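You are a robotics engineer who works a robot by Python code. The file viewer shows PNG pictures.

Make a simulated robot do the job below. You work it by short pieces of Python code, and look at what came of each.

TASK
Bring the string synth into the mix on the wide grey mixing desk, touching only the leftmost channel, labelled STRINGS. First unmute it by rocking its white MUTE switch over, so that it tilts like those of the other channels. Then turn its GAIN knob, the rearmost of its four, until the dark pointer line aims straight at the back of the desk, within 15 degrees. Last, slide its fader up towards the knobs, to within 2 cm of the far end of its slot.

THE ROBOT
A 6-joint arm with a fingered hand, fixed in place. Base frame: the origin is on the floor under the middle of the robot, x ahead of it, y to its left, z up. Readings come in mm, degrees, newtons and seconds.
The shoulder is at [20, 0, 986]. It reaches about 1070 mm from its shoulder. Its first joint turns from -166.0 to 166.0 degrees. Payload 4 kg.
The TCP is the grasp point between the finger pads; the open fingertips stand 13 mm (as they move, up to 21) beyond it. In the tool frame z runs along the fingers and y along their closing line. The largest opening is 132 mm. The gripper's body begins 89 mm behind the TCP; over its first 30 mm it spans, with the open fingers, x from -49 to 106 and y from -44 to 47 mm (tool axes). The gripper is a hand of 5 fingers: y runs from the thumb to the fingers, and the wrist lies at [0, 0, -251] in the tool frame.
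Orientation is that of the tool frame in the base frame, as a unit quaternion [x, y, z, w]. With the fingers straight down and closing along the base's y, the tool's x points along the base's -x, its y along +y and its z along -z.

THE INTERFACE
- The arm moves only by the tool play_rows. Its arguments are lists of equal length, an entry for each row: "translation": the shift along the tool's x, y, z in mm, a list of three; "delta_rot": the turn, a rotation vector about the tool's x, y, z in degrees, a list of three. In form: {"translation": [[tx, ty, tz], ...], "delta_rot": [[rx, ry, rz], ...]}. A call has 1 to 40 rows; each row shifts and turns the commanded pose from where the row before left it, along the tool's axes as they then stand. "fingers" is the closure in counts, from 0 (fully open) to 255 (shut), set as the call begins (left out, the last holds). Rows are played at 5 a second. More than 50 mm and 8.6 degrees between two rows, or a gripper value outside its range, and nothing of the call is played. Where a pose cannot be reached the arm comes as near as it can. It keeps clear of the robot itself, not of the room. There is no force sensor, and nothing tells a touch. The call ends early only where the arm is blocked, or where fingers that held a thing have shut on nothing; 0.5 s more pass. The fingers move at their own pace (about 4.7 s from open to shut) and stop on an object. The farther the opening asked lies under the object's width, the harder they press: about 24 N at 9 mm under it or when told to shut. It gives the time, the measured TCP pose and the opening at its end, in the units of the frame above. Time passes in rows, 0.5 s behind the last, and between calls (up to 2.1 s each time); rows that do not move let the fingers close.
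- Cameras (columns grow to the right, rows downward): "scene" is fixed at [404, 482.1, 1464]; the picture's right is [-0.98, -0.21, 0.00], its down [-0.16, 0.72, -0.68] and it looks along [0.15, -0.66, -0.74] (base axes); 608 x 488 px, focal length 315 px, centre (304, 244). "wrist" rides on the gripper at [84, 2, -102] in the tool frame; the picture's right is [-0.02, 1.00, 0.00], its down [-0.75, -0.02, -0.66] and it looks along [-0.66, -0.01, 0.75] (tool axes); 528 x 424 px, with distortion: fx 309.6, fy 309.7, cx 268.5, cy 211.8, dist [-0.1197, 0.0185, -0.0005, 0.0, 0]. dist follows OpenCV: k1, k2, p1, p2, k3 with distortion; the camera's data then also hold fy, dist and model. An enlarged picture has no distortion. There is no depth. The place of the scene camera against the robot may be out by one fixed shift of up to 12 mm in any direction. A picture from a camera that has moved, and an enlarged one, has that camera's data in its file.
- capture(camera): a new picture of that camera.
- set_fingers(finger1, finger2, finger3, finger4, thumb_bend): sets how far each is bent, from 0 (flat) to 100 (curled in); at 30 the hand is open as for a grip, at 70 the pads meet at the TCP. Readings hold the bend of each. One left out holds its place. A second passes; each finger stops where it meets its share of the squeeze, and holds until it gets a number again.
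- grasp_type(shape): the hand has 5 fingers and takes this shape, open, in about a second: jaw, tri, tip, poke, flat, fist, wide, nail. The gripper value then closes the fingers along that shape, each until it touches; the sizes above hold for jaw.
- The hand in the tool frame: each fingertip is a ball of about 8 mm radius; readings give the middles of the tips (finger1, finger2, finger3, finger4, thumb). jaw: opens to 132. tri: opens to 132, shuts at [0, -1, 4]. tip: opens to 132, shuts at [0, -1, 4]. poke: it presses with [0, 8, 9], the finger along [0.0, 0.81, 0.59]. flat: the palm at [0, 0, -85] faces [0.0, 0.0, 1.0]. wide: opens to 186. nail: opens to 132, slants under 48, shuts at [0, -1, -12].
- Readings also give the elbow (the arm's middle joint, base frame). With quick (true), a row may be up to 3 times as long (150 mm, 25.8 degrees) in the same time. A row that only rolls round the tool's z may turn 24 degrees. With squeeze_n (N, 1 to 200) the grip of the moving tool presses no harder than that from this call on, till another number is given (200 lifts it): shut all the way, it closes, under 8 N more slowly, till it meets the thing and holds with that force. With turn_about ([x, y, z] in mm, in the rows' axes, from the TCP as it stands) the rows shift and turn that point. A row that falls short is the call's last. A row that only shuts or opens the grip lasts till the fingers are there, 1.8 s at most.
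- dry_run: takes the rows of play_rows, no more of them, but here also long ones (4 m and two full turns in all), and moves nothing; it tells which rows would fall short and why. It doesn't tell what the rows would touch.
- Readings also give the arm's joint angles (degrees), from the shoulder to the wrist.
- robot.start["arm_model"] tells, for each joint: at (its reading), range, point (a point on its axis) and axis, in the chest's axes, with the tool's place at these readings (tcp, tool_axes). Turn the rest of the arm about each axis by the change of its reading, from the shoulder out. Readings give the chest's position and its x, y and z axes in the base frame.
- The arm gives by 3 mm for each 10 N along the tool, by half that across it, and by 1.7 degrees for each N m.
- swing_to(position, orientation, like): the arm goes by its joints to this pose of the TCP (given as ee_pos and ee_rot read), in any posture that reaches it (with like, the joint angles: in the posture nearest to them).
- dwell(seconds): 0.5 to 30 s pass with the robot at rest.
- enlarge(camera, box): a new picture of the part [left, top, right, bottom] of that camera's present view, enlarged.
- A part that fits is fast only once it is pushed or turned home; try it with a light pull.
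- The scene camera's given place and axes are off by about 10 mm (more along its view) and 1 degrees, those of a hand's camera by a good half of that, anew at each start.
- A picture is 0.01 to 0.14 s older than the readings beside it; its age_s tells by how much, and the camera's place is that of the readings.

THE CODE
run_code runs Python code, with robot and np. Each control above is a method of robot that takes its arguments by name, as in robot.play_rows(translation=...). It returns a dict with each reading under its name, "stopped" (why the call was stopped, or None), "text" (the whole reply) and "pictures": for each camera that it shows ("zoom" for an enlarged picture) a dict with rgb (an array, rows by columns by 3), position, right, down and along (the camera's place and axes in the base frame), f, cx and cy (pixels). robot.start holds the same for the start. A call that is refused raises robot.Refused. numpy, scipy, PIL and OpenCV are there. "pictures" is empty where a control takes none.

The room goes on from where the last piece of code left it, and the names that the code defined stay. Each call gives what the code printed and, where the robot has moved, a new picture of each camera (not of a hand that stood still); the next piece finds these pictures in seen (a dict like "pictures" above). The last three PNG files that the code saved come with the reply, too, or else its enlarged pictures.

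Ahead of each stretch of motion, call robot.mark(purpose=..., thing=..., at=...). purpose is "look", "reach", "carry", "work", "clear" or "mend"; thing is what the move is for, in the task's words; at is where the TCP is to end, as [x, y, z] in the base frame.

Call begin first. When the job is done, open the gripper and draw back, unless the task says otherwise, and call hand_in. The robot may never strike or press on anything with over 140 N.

Request:
begin()

```text
The code runs in /workdir/runs/start0.
time: 0.0
ee_pos: [394.8, 240.1, 1255.7]
ee_rot: [0.0, 1.0, 0.0, 0.001]
width: 131.9
shape: jaw
bend: [30.0, 30.0, 30.0, 30.0, 30.0]
fingertips: [[34.9, 74.8, 5.4], [12.2, 74.6, 4.6], [-11.8, 73.0, 5.9], [-35.3, 74.1, 4.3], [0.0, -76.1, 2.9]]
joint angles: [-32.8, 6.8, 0.0, 77.7, -0.1, 95.5, -57.1]
elbow: [100.8, 52.1, 1433.4]
chest position: [0.1, -1.8, 985.4]
chest axes: [[1.0, -0.0002, 0.0], [0.0002, 1.0, 0.0], [0.0, 0.0, 1.0]]
at 0 s; pictures: scene, wrist
```

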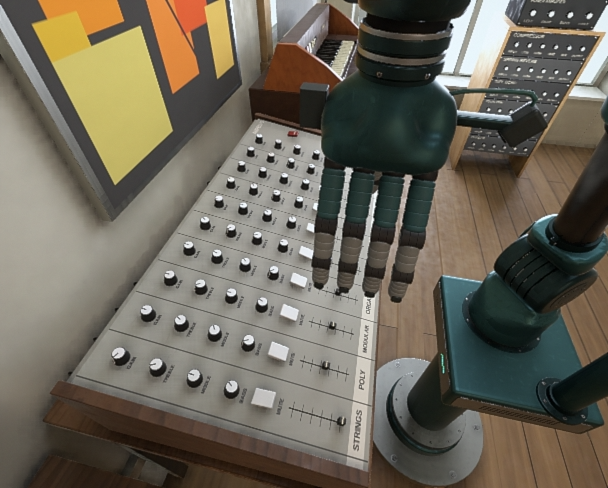

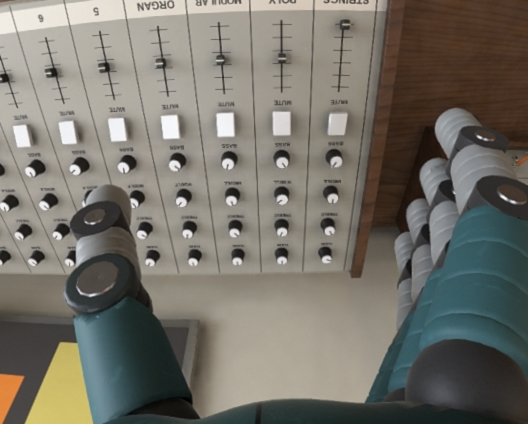

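```python
import pprint
s=robot.start
for k,v in s.items():
    if k!='pictures': print(k, v)
for c,p in s['pictures'].items():
    print(c,{k:v for k,v in p.items() if k!='rgb'})
z1=robot.enlarge(camera='scene',box=[80,290,240,420])
z2=robot.enlarge(camera='scene',box=[220,320,380,450])
z3=robot.enlarge(camera='wrist',box=[200,90,400,280])
print({k:v for k,v in z1['pictures']['zoom'].items() if k!='rgb'}, z1['pictures']['zoom']['rgb'].shape)
```

```text
stopped None
text time: 0.0
ee_pos: [394.8, 240.1, 1255.7]
ee_rot: [0.0, 1.0, 0.0, 0.001]
width: 131.9
shape: jaw
bend: [30.0, 30.0, 30.0, 30.0, 30.0]
fingertips: [[34.9, 74.8, 5.4], [12.2, 74.6, 4.6], [-11.8, 73.0, 5.9], [-35.3, 74.1, 4.3], [0.0, -76.1, 2.9]]
joint angles: [-32.8, 6.8, 0.0, 77.7, -0.1, 95.5, -57.1]
elbow: [100.8, 52.1, 1433.4]
chest position: [0.1, -1.8, 985.4]
chest axes: [[1.0, -0.0002, 0.0], [0.0002, 1.0, 0.0], [0.0, 0.0, 1.0]]
time 0.0
ee_pos [394.8, 240.1, 1255.7]
ee_rot [0.0, 1.0, 0.0, 0.001]
width 131.9
shape jaw
bend [30.0, 30.0, 30.0, 30.0, 30.0]
fingertips [[34.9, 74.8, 5.4], [12.2, 74.6, 4.6], [-11.8, 73.0, 5.9], [-35.3, 74.1, 4.3], [0.0, -76.1, 2.9]]
joint angles [-32.8, 6.8, 0.0, 77.7, -0.1, 95.5, -57.1]
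elbow [100.8, 52.1, 1433.4]
chest position [0.1, -1.8, 985.4]
chest axes [[1.0, -0.0002, 0.0], [0.0002, 1.0, 0.0], [0.0, 0.0, 1.0]]
arm_model {'at': [-32.76, 6.8, 0.0, 77.66, -0.15, 95.52, -57.08], 'range': [[-164.0, 164.0], [-84.0, 118.0], [0.0, 0.0], [2.0, 147.0], [-84.0, 84.0], [-115.0, 115.0], [-172.0, 172.0]], 'point': [[20.0, 0.0, -176.1], [20.0, 0.0, 0.0], [33.6, 8.7, 135.5], [99.0, 50.8, 446.7], [324.4, 195.9, 513.3], [394.6, 241.3, 521.4], [394.7, 241.3, 451.4]], 'axis': [[0.0, 0.0, -1.0], [-0.5411, 0.841, 0.0], [0.0, 0.0, 0.0], [-0.5411, 0.841, 0.0], [0.0812, 0.0522, -0.9953], [-0.5433, 0.8396, -0.0002], [0.0004, 0.0, -1.0]], 'slides': [False, False, False, False, False, False, False], 'tcp': [394.7, 241.3, 270.0], 'tool_axes': [[-1.0, 0.0002, -0.0004], [0.0002, 1.0, 0.0], [0.0004, 0.0, -1.0]]}
scene {'position': array([ 404. ,  482.1, 1464. ]), 'right': array([-0.9766, -0.215 ,  0.    ]), 'down': array([-0.1584,  0.7198, -0.6759]), 'along': array([ 0.1453, -0.6601, -0.737 ]), 'f': 315.1, 'cx': 304.0, 'cy': 244.0, 'age_s': 0.079}
wrist {'position': array([ 310.2,  243.5, 1356.8]), 'right': array([ 2.030e-02,  9.998e-01, -3.000e-04]), 'down': array([ 0.7529, -0.0151,  0.6581]), 'along': array([ 0.6579, -0.0137, -0.7529]), 'f': 309.6, 'cx': 268.5, 'cy': 211.8, 'fy': 309.7, 'dist': array([-0.1197,  0.0185, -0.0005,  0.    ,  0.    ]), 'model': 'radial', 'age_s': 0.045}
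{'position': array([ 404. ,  482.1, 1464. ]), 'right': array([-0.9766, -0.215 ,  0.    ]), 'down': array([-0.1584,  0.7198, -0.6759]), 'along': array([ 0.1453, -0.6601, -0.737 ]), 'f': 1182.9, 'cx': 844.6, 'cy': -172.7, 'age_s': 0.079} (488, 608, 3)
at 0 s; pictures: 002_zoom.png, 003_zoom.png, 004_zoom.png
```

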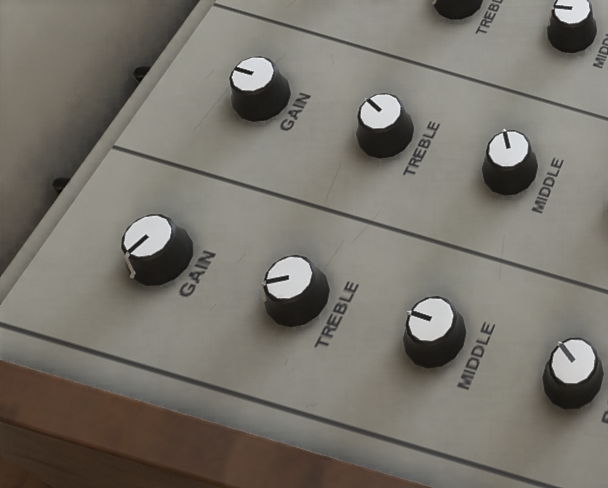

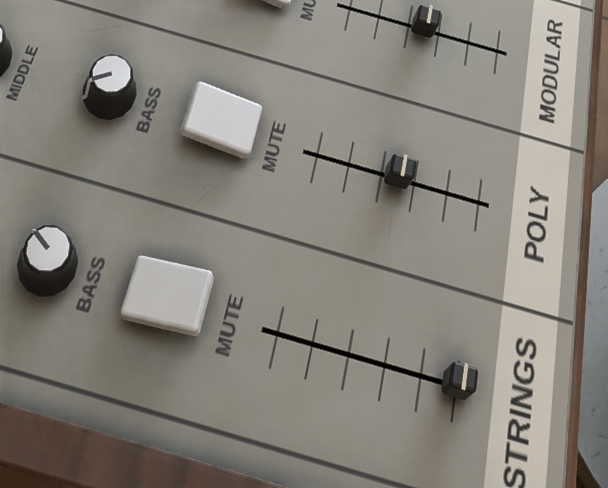

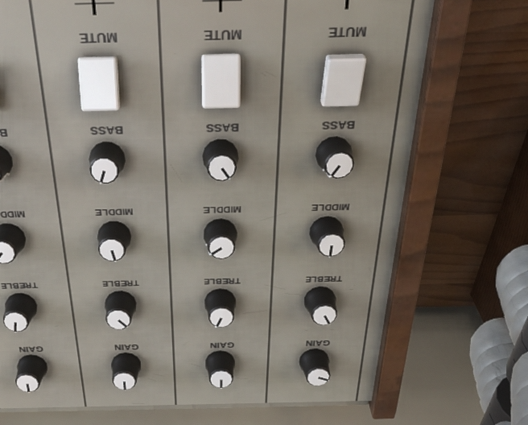

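```python
from PIL import Image
import cv2
def zoom(cam,cx,cy,w,name=None):
    W,H=(608,488) if cam=='scene' else (528,424)
    h=w*H/W
    r=robot.enlarge(camera=cam,box=[int(round(cx-w/2)),int(round(cy-h/2)),int(round(cx+w/2)),int(round(cy+h/2))])
    p=r['pictures']['zoom']
    return p
def ray(p,u,v):
    x=(u-p['cx'])/p['f']; y=(v-p['cy'])/p.get('fy',p['f'])
    if 'dist' in p and p['dist'] is not None:
        K=np.array([[p['f'],0,p['cx']],[0,p.get('fy',p['f']),p['cy']],[0,0,1]])
        x,y=cv2.undistortPoints(np.array([[[u,v]]],float),K,np.array(p['dist']))[0,0]
    d=np.array(p['along'])+x*np.array(p['right'])+y*np.array(p['down'])
    return np.array(p['position'],float),d/np.linalg.norm(d)
def tri(*obs):
    A=np.zeros((3,3));b=np.zeros(3);R=[]
    for p,u,v in obs:
        o,d=ray(p,u,v);M=np.eye(3)-np.outer(d,d);A+=M;b+=M@o;R.append((o,M))
    X=np.linalg.solve(A,b)
    return X,[round(float(np.linalg.norm(M@(X-o))),1) for o,M in R]
def proj(p,X):
    X=np.atleast_2d(np.array(X,float))-p['position']
    z=X@p['along'];x=X@p['right']/z;y=X@p['down']/z
    if 'dist' in p and p['dist'] is not None:
        k1,k2,p1,p2,k3=p['dist'];r2=x*x+y*y;f=1+k1*r2+k2*r2*r2+k3*r2**3
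        x,y=x*f+2*p1*x*y+p2*(r2+2*x*x),y*f+p1*(r2+2*y*y)+2*p2*x*y
    return np.c_[p['cx']+p['f']*x,p['cy']+p.get('fy',p['f'])*y]
def save(p,name,s=2):
    im=Image.fromarray(np.asarray(p['rgb']).astype(np.uint8))
    im.resize((im.width*s,im.height*s),Image.BICUBIC).save(name)
A1=zoom('scene',130,355,100);A2=zoom('scene',270,380,110);A3=zoom('scene',322,410,100)
save(A1,'a1.png');save(A2,'a2.png');save(A3,'a3.png')
```

```text
at 0 s; pictures: a1.png, a2.png, a3.png
```

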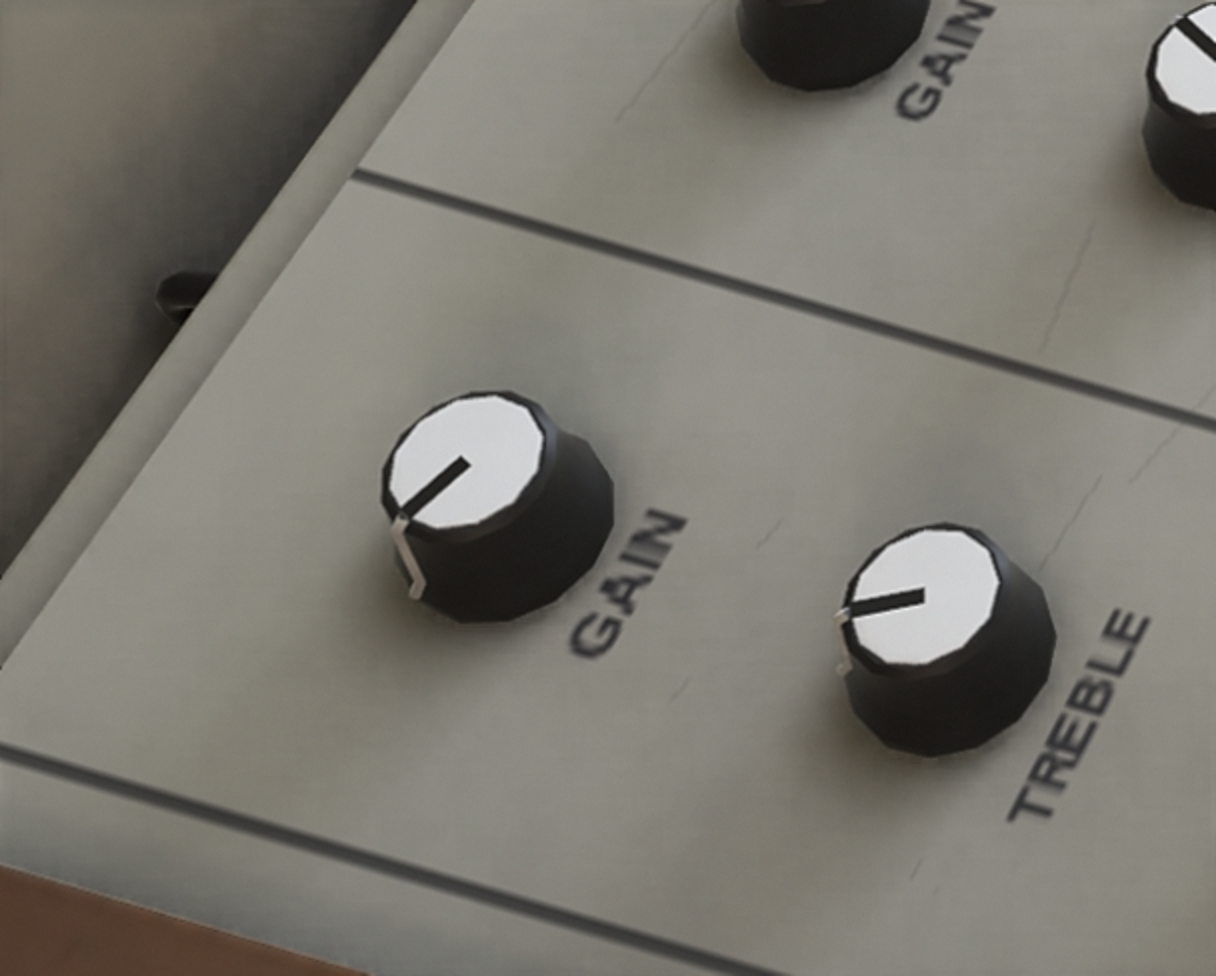

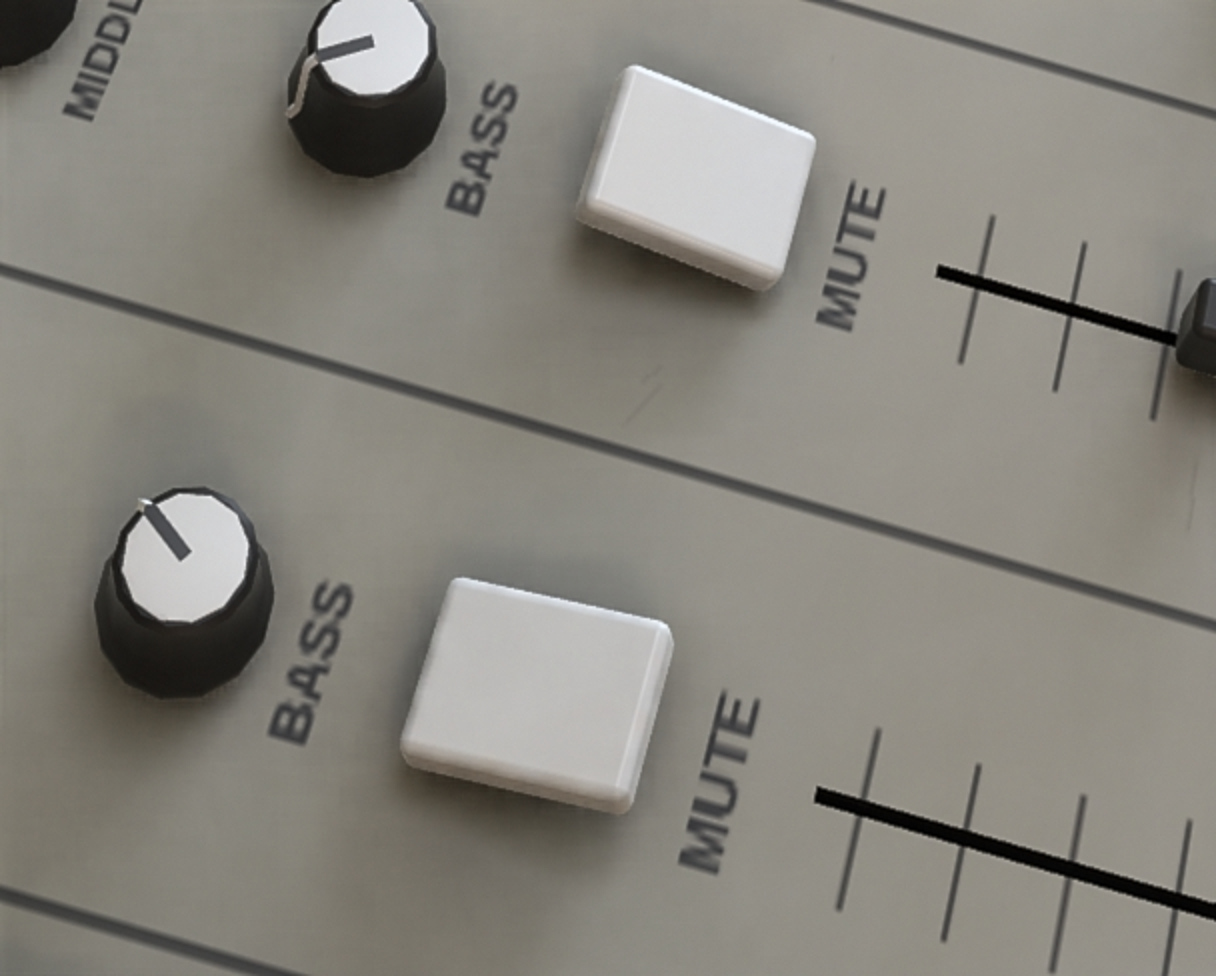

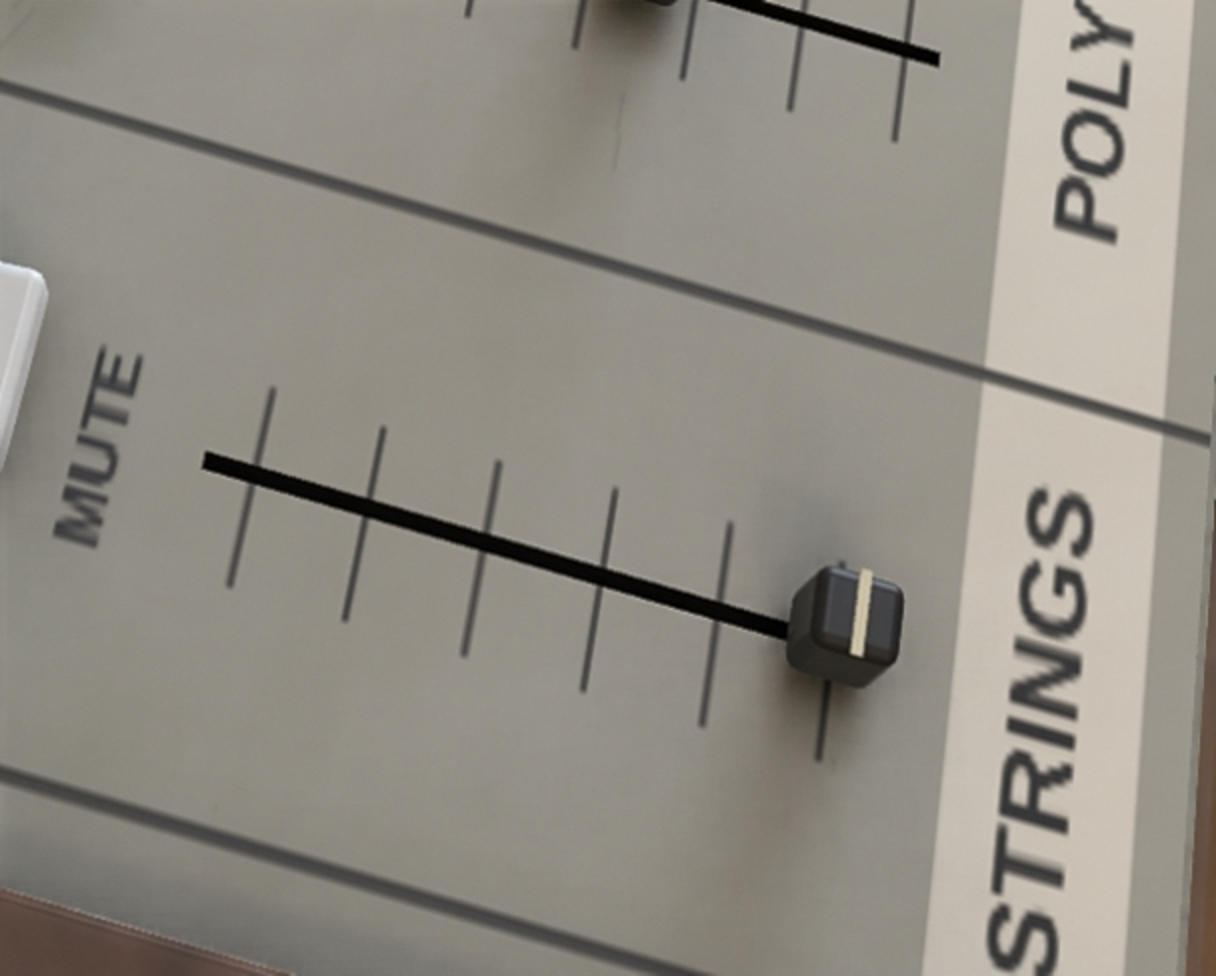

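```python
B1=zoom('wrist',310,245,90);B2=zoom('wrist',312,135,100);B3=zoom('wrist',318,55,130)
save(B1,'b1.png');save(B2,'b2.png');save(B3,'b3.png')
```

```text
at 0 s; pictures: b1.png, b2.png, b3.png
```

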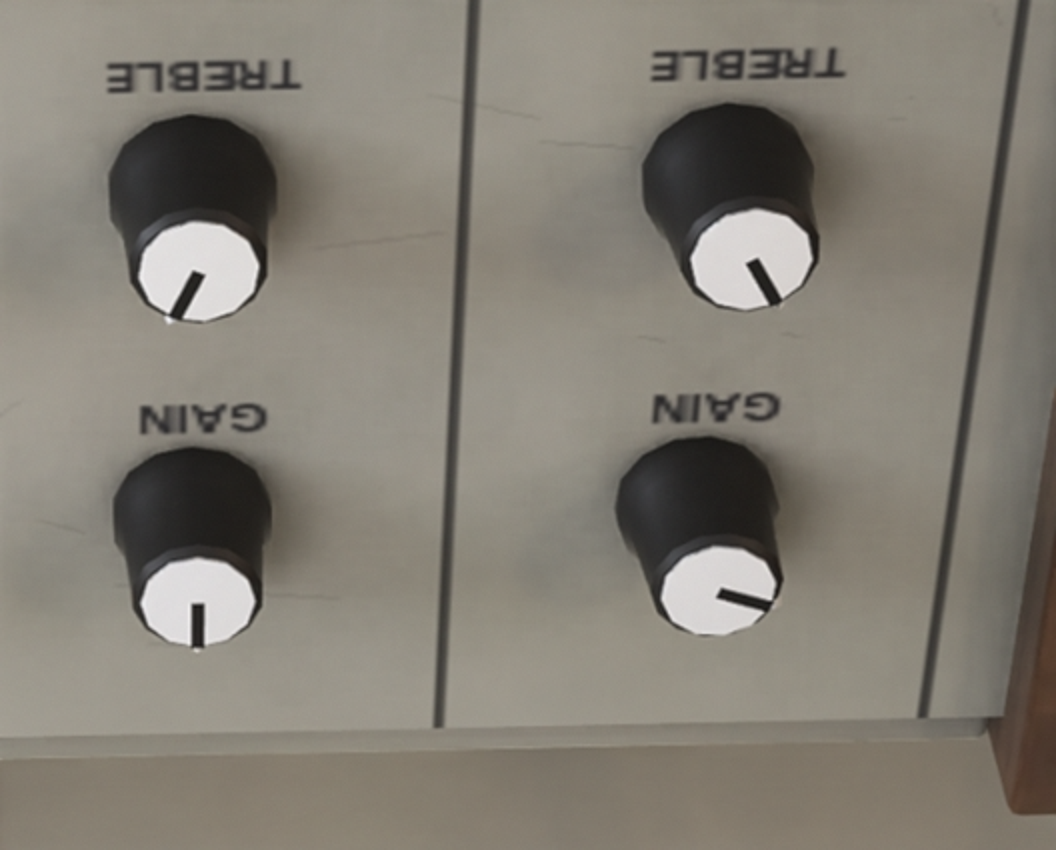

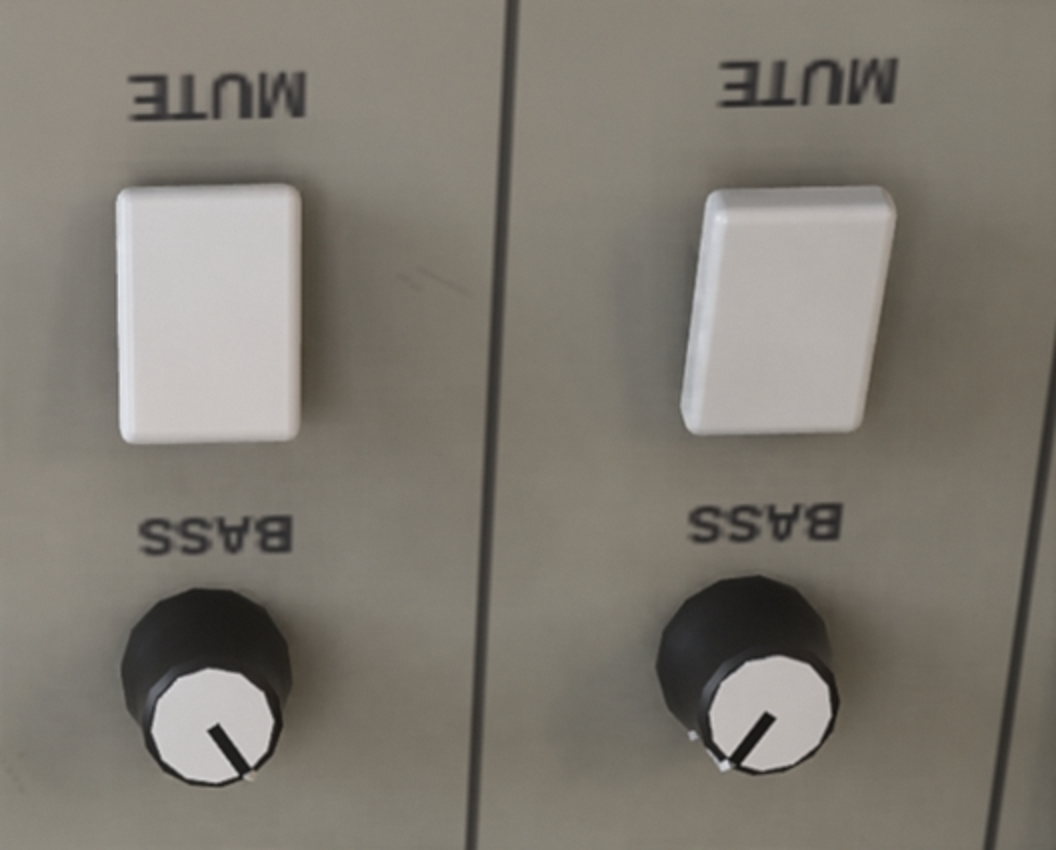

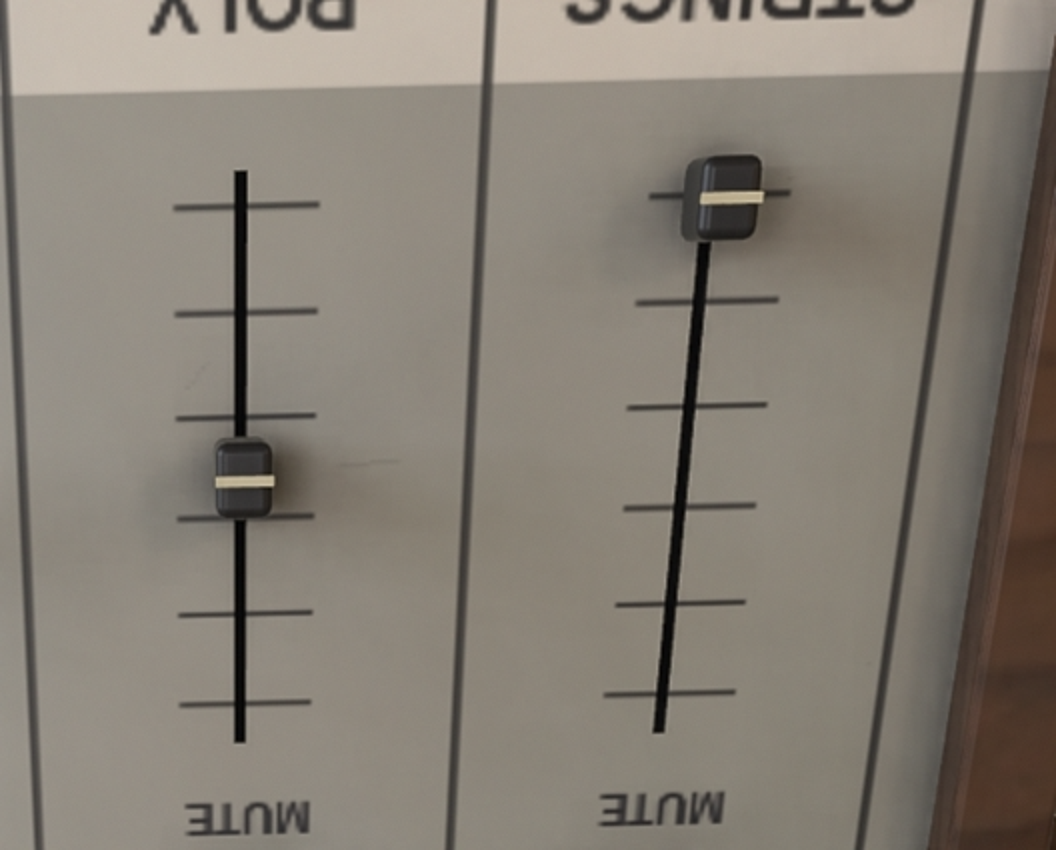

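```python
M={
'gain_c':((A1,466,461),(B1,719,593)),
'gain_tip':((A1,402,517),(B1,772,606)),
'treb_c':((A1,924,596),(B1,753,261)),
'line1_end':((A1,355,174),(B1,438,727)),
'bass_c':((A2,185,556),(B2,770,715)),
'bass2_c':((A2,373,41),(B2,213,727)),
'slot_end':((A3,204,460),(B3,658,732)),
'slot2_end':((A2,937,271),(B3,240,742)),
'slot2_beg':((A3,939,60),(B3,240,171)),
't1R':((A3,273,387),(B3,604,695)),
't1L':((A3,230,588),(B3,736,692)),
't3R':((A3,499,460),(B3,624,509)),
't3L':((A3,464,657),(B3,756,505)),
't5R':((A3,731,521),(B3,636,303)),
't5L':((A3,702,727),(B3,779,299)),
't6L':((A3,819,761),(B3,791,192)),
'fadR':((A3,867,571),(B3,700,199)),
'fadL':((A3,857,655),(B3,764,197)),
'lab':((A3,984,375),(B3,487,85)),
'm_backR':((A2,459,582),(B2,692,428)),
'm_backL':((A2,408,738),(B2,856,425)),
'm_frontR':((A2,660,626),(B2,717,220)),
'm_frontL':((A2,618,792),(B2,888,216)),
'm2_backR':((A2,633,69),(B2,127,436)),
'm2_backL':((A2,586,198),(B2,294,434)),
'm2_frontR':((A2,812,137),(B2,126,196)),
'm2_frontL':((A2,772,268),(B2,292,193)),
}
P={}
for k,o in M.items():
    X,e=tri(*[(p,u/2,v/2) for p,u,v in o]);P[k]=X;print(k,X.round(1),e)
pl=np.array([P[k] for k in ['line1_end','slot_end','slot2_end','slot2_beg','t1R','t1L','t3R','t3L','t5R','t5L','t6L','lab']])
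c=np.linalg.lstsq(np.c_[pl[:,:2],np.ones(len(pl))],pl[:,2],rcond=None)[0];print(c,np.degrees(np.arctan(c[:2])), np.c_[pl[:,:2],np.ones(len(pl))]@c-pl[:,2])
```

```text
gain_c [ 728.8  341.2 1000.4] [6.6, 6.6]
gain_tip [ 732.   349.5 1000.5] [6.4, 6.4]
treb_c [669.7 341.4 989. ] [6.3, 6.3]
line1_end [779.5 303.1 984.8] [7.3, 7.3]
bass_c [551.5 341.7 964.7] [5.4, 5.4]
bass2_c [552.4 262.4 962.5] [6.4, 6.4]
slot_end [463.  341.9 919.8] [4.4, 4.4]
slot2_end [464.  261.4 915.8] [5.3, 5.3]
slot2_beg [373.4 260.5 893.6] [3.8, 3.8]
t1R [456.4 330.9 918.1] [4.4, 4.4]
t1L [456.  355.8 919.5] [4.3, 4.3]
t3R [425.3 331.7 911.6] [4.0, 4.0]
t3L [425.  355.9 912.5] [3.8, 3.8]
t5R [393.5 330.9 904.4] [3.4, 3.4]
t5L [393.3 355.9 905.6] [3.3, 3.3]
t6L [377.8 356.  902.5] [3.1, 3.1]
fadR [375.8 336.9 918.7] [3.3, 3.3]
fadL [375.7 347.2 920.2] [3.1, 3.1]
lab [361.9 302.7 894.8] [3.3, 3.3]
m_backR [518.4 330.3 941.2] [5.4, 5.4]
m_backL [517.8 352.7 943.5] [4.7, 4.7]
m_frontR [488.3 330.2 940.8] [4.8, 4.8]
m_frontL [487.6 352.9 942.4] [4.7, 4.7]
m2_backR [515.9 250.3 943.9] [6.2, 6.2]
m2_backL [516.1 273.4 945.4] [5.3, 5.3]
m2_frontR [486.9 250.2 930.8] [5.5, 5.5]
m2_frontL [487.2 272.8 931.4] [4.9, 4.9]
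[2.15228385e-01 7.11010839e-02 7.95921033e+02] [12.14638694  4.06694794] [ 0.47310286  0.0764271  -1.41670457  1.17582452 -0.46467355 -0.14516183
 -0.52698008  0.233072   -0.23620603  0.26681195  0.07829226  0.48619538]
at 0 s; pictures: none, as the robot has not moved
```

```python
from scipy.spatial.transform import Rotation as Rot
def capc(p,u,v,dbg=False):
    g=np.asarray(p['rgb']).astype(np.float32).mean(2)
    g=cv2.GaussianBlur(g,(0,0),0.8)
    best=None
    # cap: bright blob enclosed by dark rim
    hi=np.percentile(g,99.7);med=np.median(g)
    th=(hi+med)/2
    n,lab,st,ce=cv2.connectedComponentsWithStats((g>th).astype(np.uint8))
    for i in range(1,n):
        if st[i,4]<300: continue
        x,y,w,h=st[i,:4]
        if x<=0 or y<=0 or x+w>=g.shape[1] or y+h>=g.shape[0]: continue
        m=cv2.morphologyEx((lab==i).astype(np.uint8),cv2.MORPH_OPEN,np.ones((5,5),np.uint8))
        pts=cv2.findNonZero(m)
        if pts is None: continue
        hull=cv2.convexHull(pts);mo=cv2.moments(hull)
        if len(hull)<6: continue
        c=np.array([mo['m10'],mo['m01']])/mo['m00']
        el=cv2.fitEllipse(hull);ar=np.pi*el[1][0]*el[1][1]/4
        q=mo['m00']/ar
        d=np.hypot(c[0]-u,c[1]-v)
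        if best is None or d<best[0]: best=(d,c,q,el[1],m.sum()/mo['m00'])
    return best
def norm_uv(p,u,v): return np.array([(u-p['cx'])/p['f'],(v-p['cy'])/p.get('fy',p['f'])])
def zoom_at(cam,base,X,w):
    W,H=(608,488) if cam=='scene' else (528,424)
    u,v=proj(base,X)[0]
    if not(6<u<W-6 and 6<v<H-6): return None
    h=w*H/W
    u=np.clip(u,w/2+1,W-w/2-1);v=np.clip(v,h/2+1,H-h/2-1)
    return zoom(cam,u,v,w)
S0=robot.start['pictures']['scene'];W0=robot.start['pictures']['wrist']
save(S0,'s0.png');save(W0,'w0.png')
print({k:v for k,v in B1.items() if k!='rgb'})
```

```text
{'position': array([ 310.2,  243.5, 1356.8]), 'right': array([ 2.030e-02,  9.998e-01, -3.000e-04]), 'down': array([ 0.7529, -0.0151,  0.6581]), 'along': array([ 0.6579, -0.0137, -0.7529]), 'f': 1789.3, 'cx': 20.2, 'cy': 17.4, 'age_s': 0.045}
at 0 s; pictures: s0.png, w0.png
```

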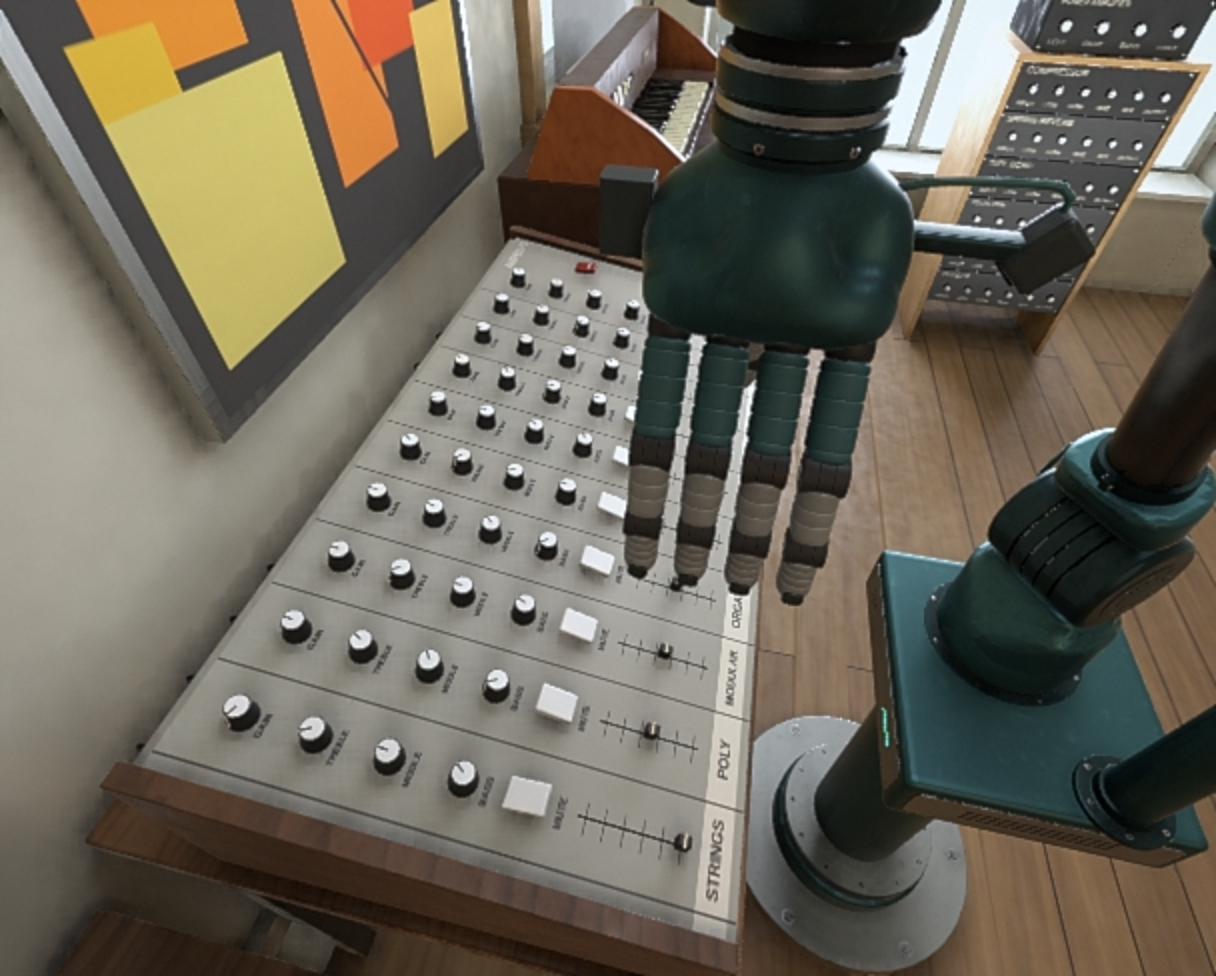

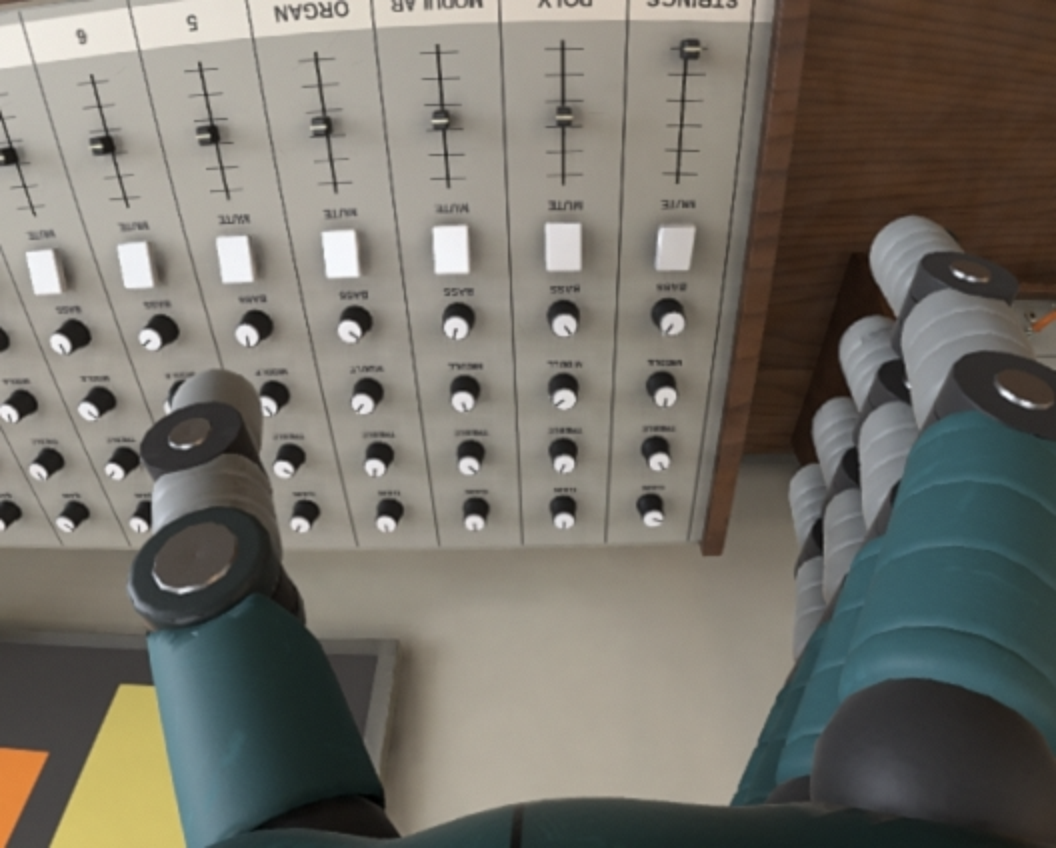

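```python
# (channel, row) row0=gain .. row3=bass ; rough pixel places in the 2x pictures
sc={(0,0):(238,708),(0,1):(312,728),(0,2):(388,751),(0,3):(463,773),(1,0):(293,620),(1,3):(498,680),(2,0):(338,551),(2,3):(524,604),(3,0):(376,492),(3,3):(548,541),(4,0):(408,441),(4,3):(567,486),(5,0):(436,398),(5,3):(584,439),(6,0):(460,360),(6,3):(598,399),(9,0):(517,273),(9,2):(594,294)}
wc={(0,0):(654,517),(0,1):(659,461),(0,2):(666,396),(0,3):(672,323),(1,0):(564,519),(1,3):(565,325),(2,0):(474,520),(2,3):(456,329),(3,0):(386,522),(3,3):(350,332),(4,0):(300,523),(4,3):(248,336),(5,3):(150,339),(6,3):(62,343),(7,0):(65,524)}
def gridpt(k): return np.array([-60.0*k[1],-80.0*k[0],0])
def pnp(p,d):
    K=np.array([[p['f'],0,p['cx']],[0,p.get('fy',p['f']),p['cy']],[0,0,1]])
    D=np.array(p.get('dist',np.zeros(5)))
    ok,r,t=cv2.solvePnP(np.array([gridpt(k) for k in d]),np.array(list(d.values()),float)/2,K,D)
    R=cv2.Rodrigues(r)[0]
    q=dict(p);q.update(position=(-R.T@t).ravel(),right=R[0],down=R[1],along=R[2]);return q
def measure(cam,q,keys,w,ptf=gridpt,tol=25):
    out={}
    for k in keys:
        z=zoom_at(cam,q,ptf(k),w)
        if z is None: continue
        zz=dict(z);zz.update({a:q[a] for a in('position','right','down','along')})
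        u,v=proj(zz,ptf(k))[0]
        b=capc(z,u,v)
        if b is None or b[0]>tol or b[2]<0.97 or b[2]>1.03 or b[4]<0.8: print('skip',k,None if b is None else (round(b[0],1),round(b[2],2),round(b[4],2)));continue
        out[k]=norm_uv(z,*b[1])
    return out
qs=pnp(S0,sc);qw=pnp(W0,wc)
obsS=measure('scene',qs,[(c,r) for c in range(8) for r in range(4)],100)
obsW0=measure('wrist',qw,[(c,r) for c in range(7) for r in range(4) if (c,r) not in[(5,0),(5,1),(5,2),(6,0),(4,2)]],88)
print(len(obsS),len(obsW0))
Image.new('RGB',(8,8)).save('x.png')
```

```text
skip (1, 3) (np.float64(3.7), 0.97, np.float64(0.92))
skip (2, 0) (np.float64(5.1), 0.97, np.float64(0.93))
skip (3, 0) (np.float64(4.5), 0.97, np.float64(0.92))
skip (4, 0) (np.float64(3.9), 0.97, np.float64(0.93))
skip (4, 1) (np.float64(2.3), 0.96, np.float64(0.92))
skip (4, 2) (np.float64(4.4), 0.97, np.float64(0.92))
skip (5, 0) (np.float64(4.0), 0.96, np.float64(0.94))
skip (5, 1) (np.float64(3.6), 0.96, np.float64(0.93))
skip (5, 2) (np.float64(5.8), 0.96, np.float64(0.92))
skip (5, 3) (np.float64(9.1), 0.97, np.float64(0.93))
skip (6, 0) (np.float64(4.9), 0.96, np.float64(0.93))
skip (6, 1) (np.float64(4.9), 0.95, np.float64(0.94))
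skip (6, 2) (np.float64(8.2), 0.96, np.float64(0.92))
skip (6, 3) (np.float64(11.4), 0.96, np.float64(0.94))
skip (7, 0) (np.float64(6.5), 0.95, np.float64(0.92))
skip (7, 1) (np.float64(8.0), 0.91, np.float64(0.95))
skip (7, 2) (np.float64(9.9), 0.96, np.float64(0.92))
skip (7, 3) (np.float64(13.5), 0.95, np.float64(0.94))
skip (0, 0) (np.float64(9.3), 0.97, np.float64(0.92))
skip (2, 1) (np.float64(6.9), 0.97, np.float64(0.92))
skip (2, 2) (np.float64(4.3), 0.97, np.float64(0.93))
skip (3, 0) (np.float64(8.0), 0.97, np.float64(0.93))
skip (6, 2) (np.float64(4.5), 0.97, np.float64(0.92))
skip (6, 3) (np.float64(10.0), 0.97, np.float64(0.92))
14 17
at 0 s; pictures: x.png
```

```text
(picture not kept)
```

```python
def measure(cam,q,keys,w,ptf=gridpt,tol=25,verbose=True):
    out={}
    for k in keys:
        z=zoom_at(cam,q,ptf(k),w)
        if z is None: continue
        zz=dict(z);zz.update({a:q[a] for a in('position','right','down','along')})
        u,v=proj(zz,ptf(k))[0]
        b=capc(z,u,v)
        if b is None or b[0]>tol or b[2]<0.945 or b[2]>1.03 or b[4]<0.88:
            if verbose: print('skip',k,None if b is None else (round(b[0],1),round(b[2],2),round(b[4],2)))
            continue
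        out[k]=norm_uv(z,*b[1])
    return out
obsS=measure('scene',qs,[(c,r) for c in range(8) for r in range(4)],100)
obsW0=measure('wrist',qw,[(c,r) for c in range(7) for r in range(4) if (c,r) not in[(5,0),(5,1),(5,2),(6,0),(4,2)]],88)
for k,o in M.items():
    if k in('gain_c','treb_c','bass_c','bass2_c') or k.startswith('m'): continue
    obsS[k]=norm_uv(o[0][0],(o[0][1]+.5)/2-.5,(o[0][2]+.5)/2-.5);obsW0[k]=norm_uv(o[1][0],(o[1][1]+.5)/2-.5,(o[1][2]+.5)/2-.5)
from scipy.optimize import least_squares
def camR(p): 
    R=np.array([p['right'],p['down'],p['along']]).T
    return Rot.from_matrix(R).as_matrix()
views=[('scene',S0,obsS),('wrist',W0,obsW0)]
free=[k for k in obsS if isinstance(k,str)]
def corr(p,d):
    R=camR(p);q=dict(p);R2=R@Rot.from_rotvec(np.radians(d[3:6])).as_matrix()
    q.update(position=np.array(p['position'])+R@d[:3],right=R2[:,0],down=R2[:,1],along=R2[:,2]);return q
def unpack(x):
    G=Rot.from_euler('ZYX',x[15:18],degrees=True).as_matrix()
    def pt(k):
        if isinstance(k,str):
            i=free.index(k);return x[22+3*i:25+3*i]
        return x[12:15]+G@np.array([-x[18]*k[1],-x[19]*k[0],0])
    return G,pt
def resid(x,level=True):
    G,pt=unpack(x);r=[]
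    for cam,p,o in views:
        q=corr(p,x[:6] if cam=='scene' else x[6:12]);R=camR(q)
        fs=1+(x[20] if cam=='scene' else x[21])
        X=(np.array([pt(k) for k in o])-q['position'])@R
        r+=list(((fs*X[:,:2]/X[:,2:]-np.array(list(o.values())))/0.0006).ravel())
    r+=list(x[:3]/10)+list(x[3:6]/0.8)+list(x[6:9]/4)+list(x[9:12]/0.45)+list(x[20:22]/0.005)
    if level: r.append(x[17]/0.05)
    return np.array(r)
x0=np.r_[np.zeros(12),P['gain_c'],0,-12,0,60,80,0,0,np.concatenate([P[k] for k in free])]
def solve(x0):
    s=least_squares(resid,x0);x=s.x
    C=np.linalg.inv(s.jac.T@s.jac);sd=np.sqrt(np.diag(C))
    print('rms',np.sqrt(np.mean(s.fun**2)));print('scene',x[:6].round(2));print('wrist',x[6:12].round(2),sd[6:12].round(2));print('grid',x[12:22].round(3),sd[12:22].round(3))
    return x
xs=solve(x0);G,pt=unpack(xs)
for k in free: print(k,pt(k).round(1),(G.T@(pt(k)-pt((0,0)))).round(1))
Image.new('RGB',(8,8)).save('x.png')
```

```text
skip (7, 1) (np.float64(8.0), 0.91, np.float64(0.95))
rms 0.2288380311089201
scene [ 0.02 -6.23 -2.15  1.07  0.45 -0.19]
wrist [ 0.49 -0.7   0.62 -0.04  0.56  0.4 ] [3.93 3.8  3.73 0.39 0.26 0.29]
grid [ 7.105840e+02  3.373850e+02  1.022636e+03 -1.900000e-02 -9.951000e+00
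 -5.000000e-03  5.793600e+01  7.474600e+01  0.000000e+00  1.000000e-03] [1.5873e+01 5.1630e+00 1.4468e+01 3.8900e-01 4.0400e-01 5.0000e-02
 2.2690e+00 2.9200e+00 3.0000e-03 4.0000e-03]
gain_tip [ 713.4  345.4 1023.3] [2.9 8.  0.2]
line1_end [ 758.1  301.1 1008.9] [ 44.4 -36.2 -21.7]
slot_end [454.7 337.5 955.4] [-263.7    0.   -22. ]
slot2_end [454.7 262.8 955.4] [-263.6  -74.7  -22. ]
slot2_beg [370.4 262.7 940.4] [-349.3  -74.8  -22.2]
t1R [448.3 327.2 954.6] [-270.1  -10.3  -21.7]
t1L [448.2 350.5 954.7] [-270.2   13.1  -21.6]
t3R [419.1 328.  949.7] [-299.7   -9.5  -21.5]
t3L [419.  350.5 949.3] [-299.8   13.   -21.8]
t5R [389.4 327.2 944.5] [-329.9  -10.3  -21.5]
t5L [389.4 350.5 944.2] [-329.9   13.   -21.7]
t6L [374.8 350.5 941.9] [-344.6   13.   -21.5]
fadR [373.  332.8 957.2] [-343.8   -4.7   -6.2]
fadL [372.9 342.4 957.9] [-343.8    4.9   -5.4]
lab [360.  301.3 938.9] [-359.8  -36.2  -21.9]
at 0 s; pictures: x.png
```

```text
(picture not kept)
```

```python
robot.mark(purpose='reach',thing='STRINGS MUTE switch',at=[482,338,1070])
r=robot.grasp_type(shape='poke');print(r['text'])
```

```text
time: 1.6
ee_pos: [394.8, 240.2, 1255.8]
ee_rot: [0.0, 1.0, 0.0, 0.001]
width: 0.0
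shape: poke
bend: [81.0, 67.0, 67.0, 81.0, 95.0]
fingertips: [[35.1, 9.4, -32.3], [12.1, 22.0, -14.0], [-11.6, 22.1, -13.6], [-34.4, 9.2, -31.7], [-0.1, 24.5, -13.7]]
joint angles: [-32.8, 6.8, 0.0, 77.6, -0.1, 95.5, -57.1]
elbow: [100.8, 52.1, 1433.4]
chest position: [0.1, -1.8, 985.4]
chest axes: [[1.0, 0.0, 0.0], [0.0, 1.0, 0.0], [0.0, 0.0, 1.0]]
at 2 s; pictures: scene, wrist
```

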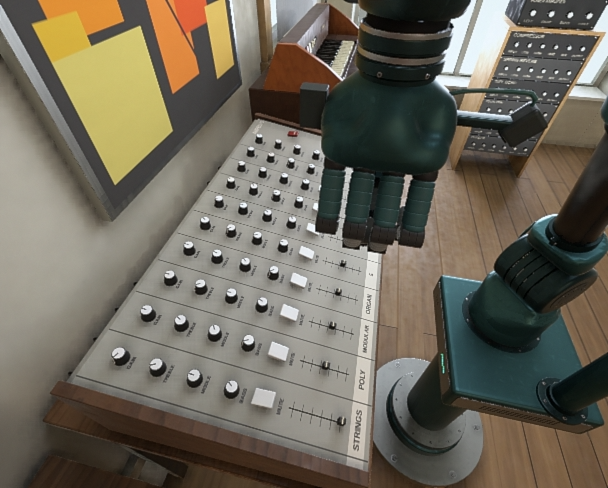

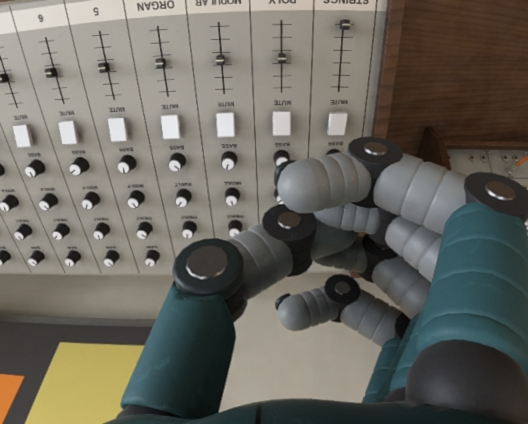

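```python
r=robot.capture(camera='wrist');print(r['text']);print(r.keys())
save(r['pictures']['wrist'],'w1.png')
save(zoom('scene',370,200,160),'s1.png')
```

```text
taken
dict_keys(['stopped', 'text', 'taken', 'pictures'])
at 2 s; pictures: w1.png, s1.png
```

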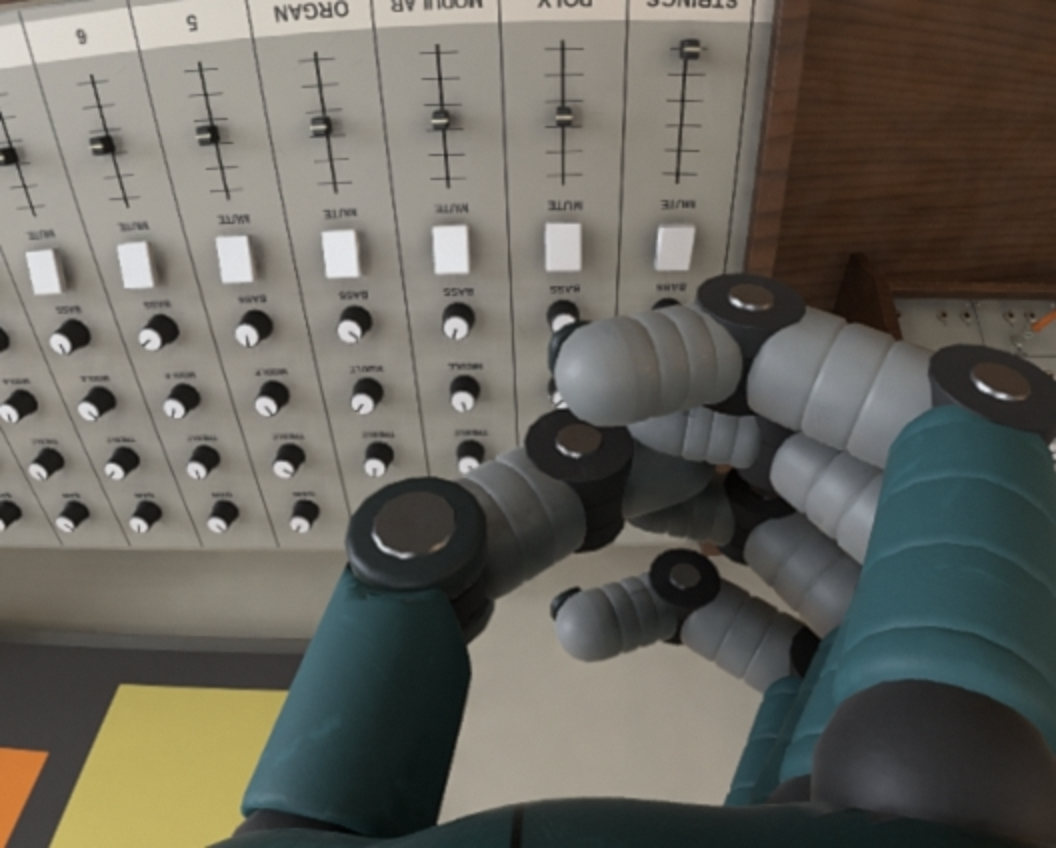

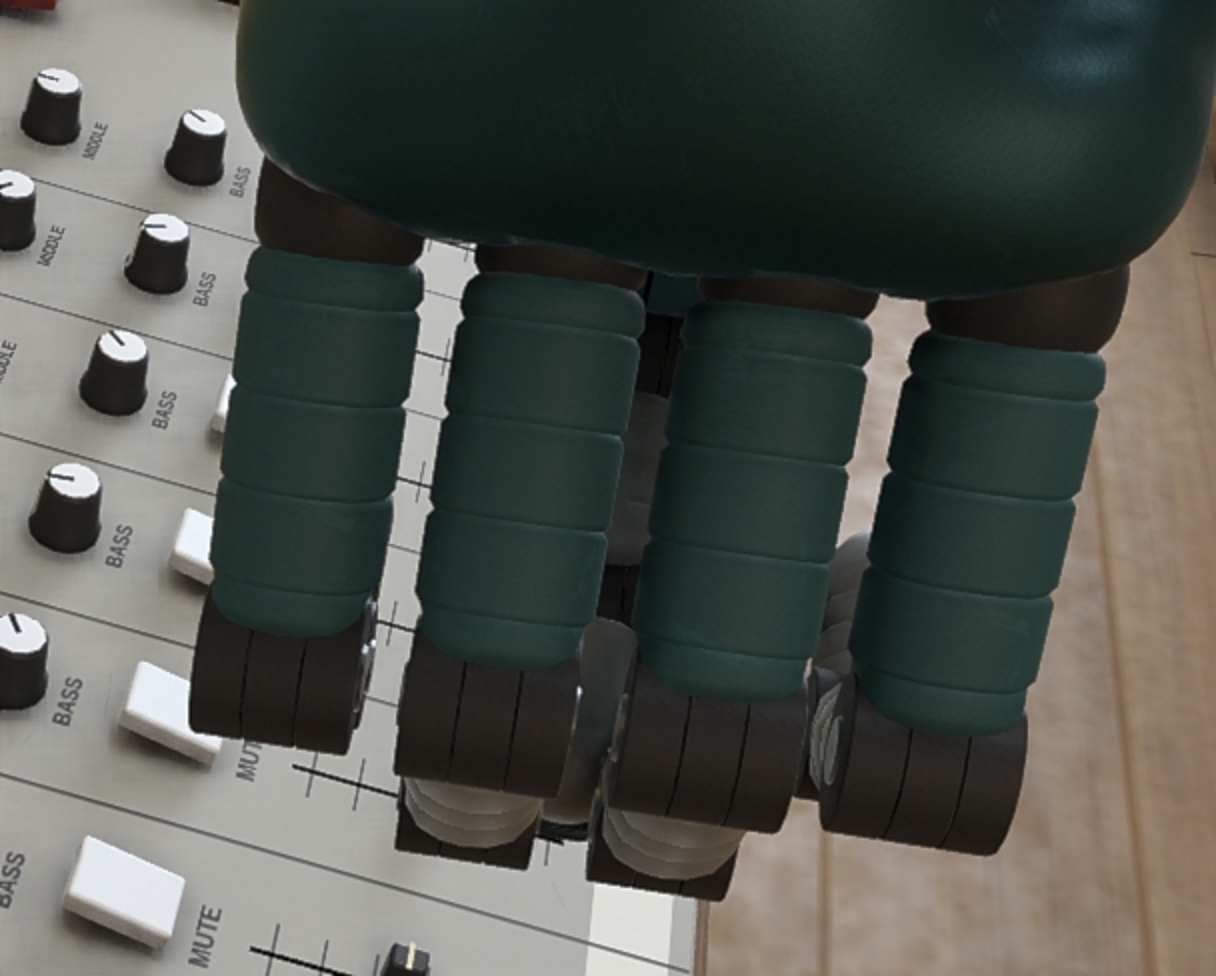

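```python
robot.mark(purpose='mend',thing='pressing finger for the STRINGS MUTE switch',at=[394.8,240.2,1255.8])
r=robot.set_fingers(finger2=5,finger3=5,thumb_bend=55);print(r['text'])
```

```text
time: 3.0
ee_pos: [394.8, 240.2, 1255.7]
ee_rot: [0.0, 1.0, 0.0, 0.001]
width: 23.5
shape: fingers
bend: [80.0, 70.0, 70.0, 80.0, 94.0]
fingertips: [[35.4, 11.2, -32.9], [11.6, 19.0, -13.7], [-12.2, 19.0, -13.6], [-34.6, 10.9, -33.2], [0.0, 17.7, -16.9]]
joint angles: [-32.8, 6.8, 0.0, 77.7, -0.1, 95.5, -57.1]
elbow: [100.8, 52.1, 1433.4]
chest position: [0.1, -1.8, 985.4]
chest axes: [[1.0, 0.0, 0.0], [0.0, 1.0, 0.0], [0.0, 0.0, 1.0]]
at 3 s; pictures: scene, wrist
```

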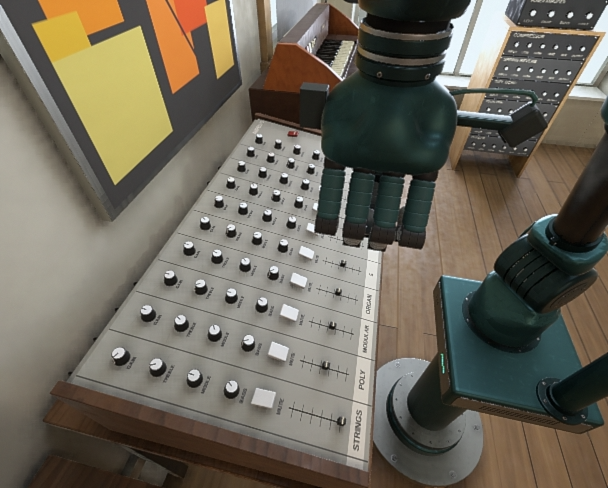

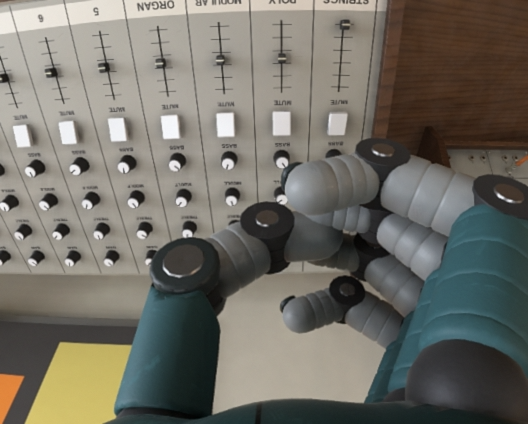

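```python
save(zoom('wrist',320,230,200),'w1.png')
save(zoom('scene',370,220,110),'s1.png')
```

```text
at 3 s; pictures: w1.png, s1.png
```

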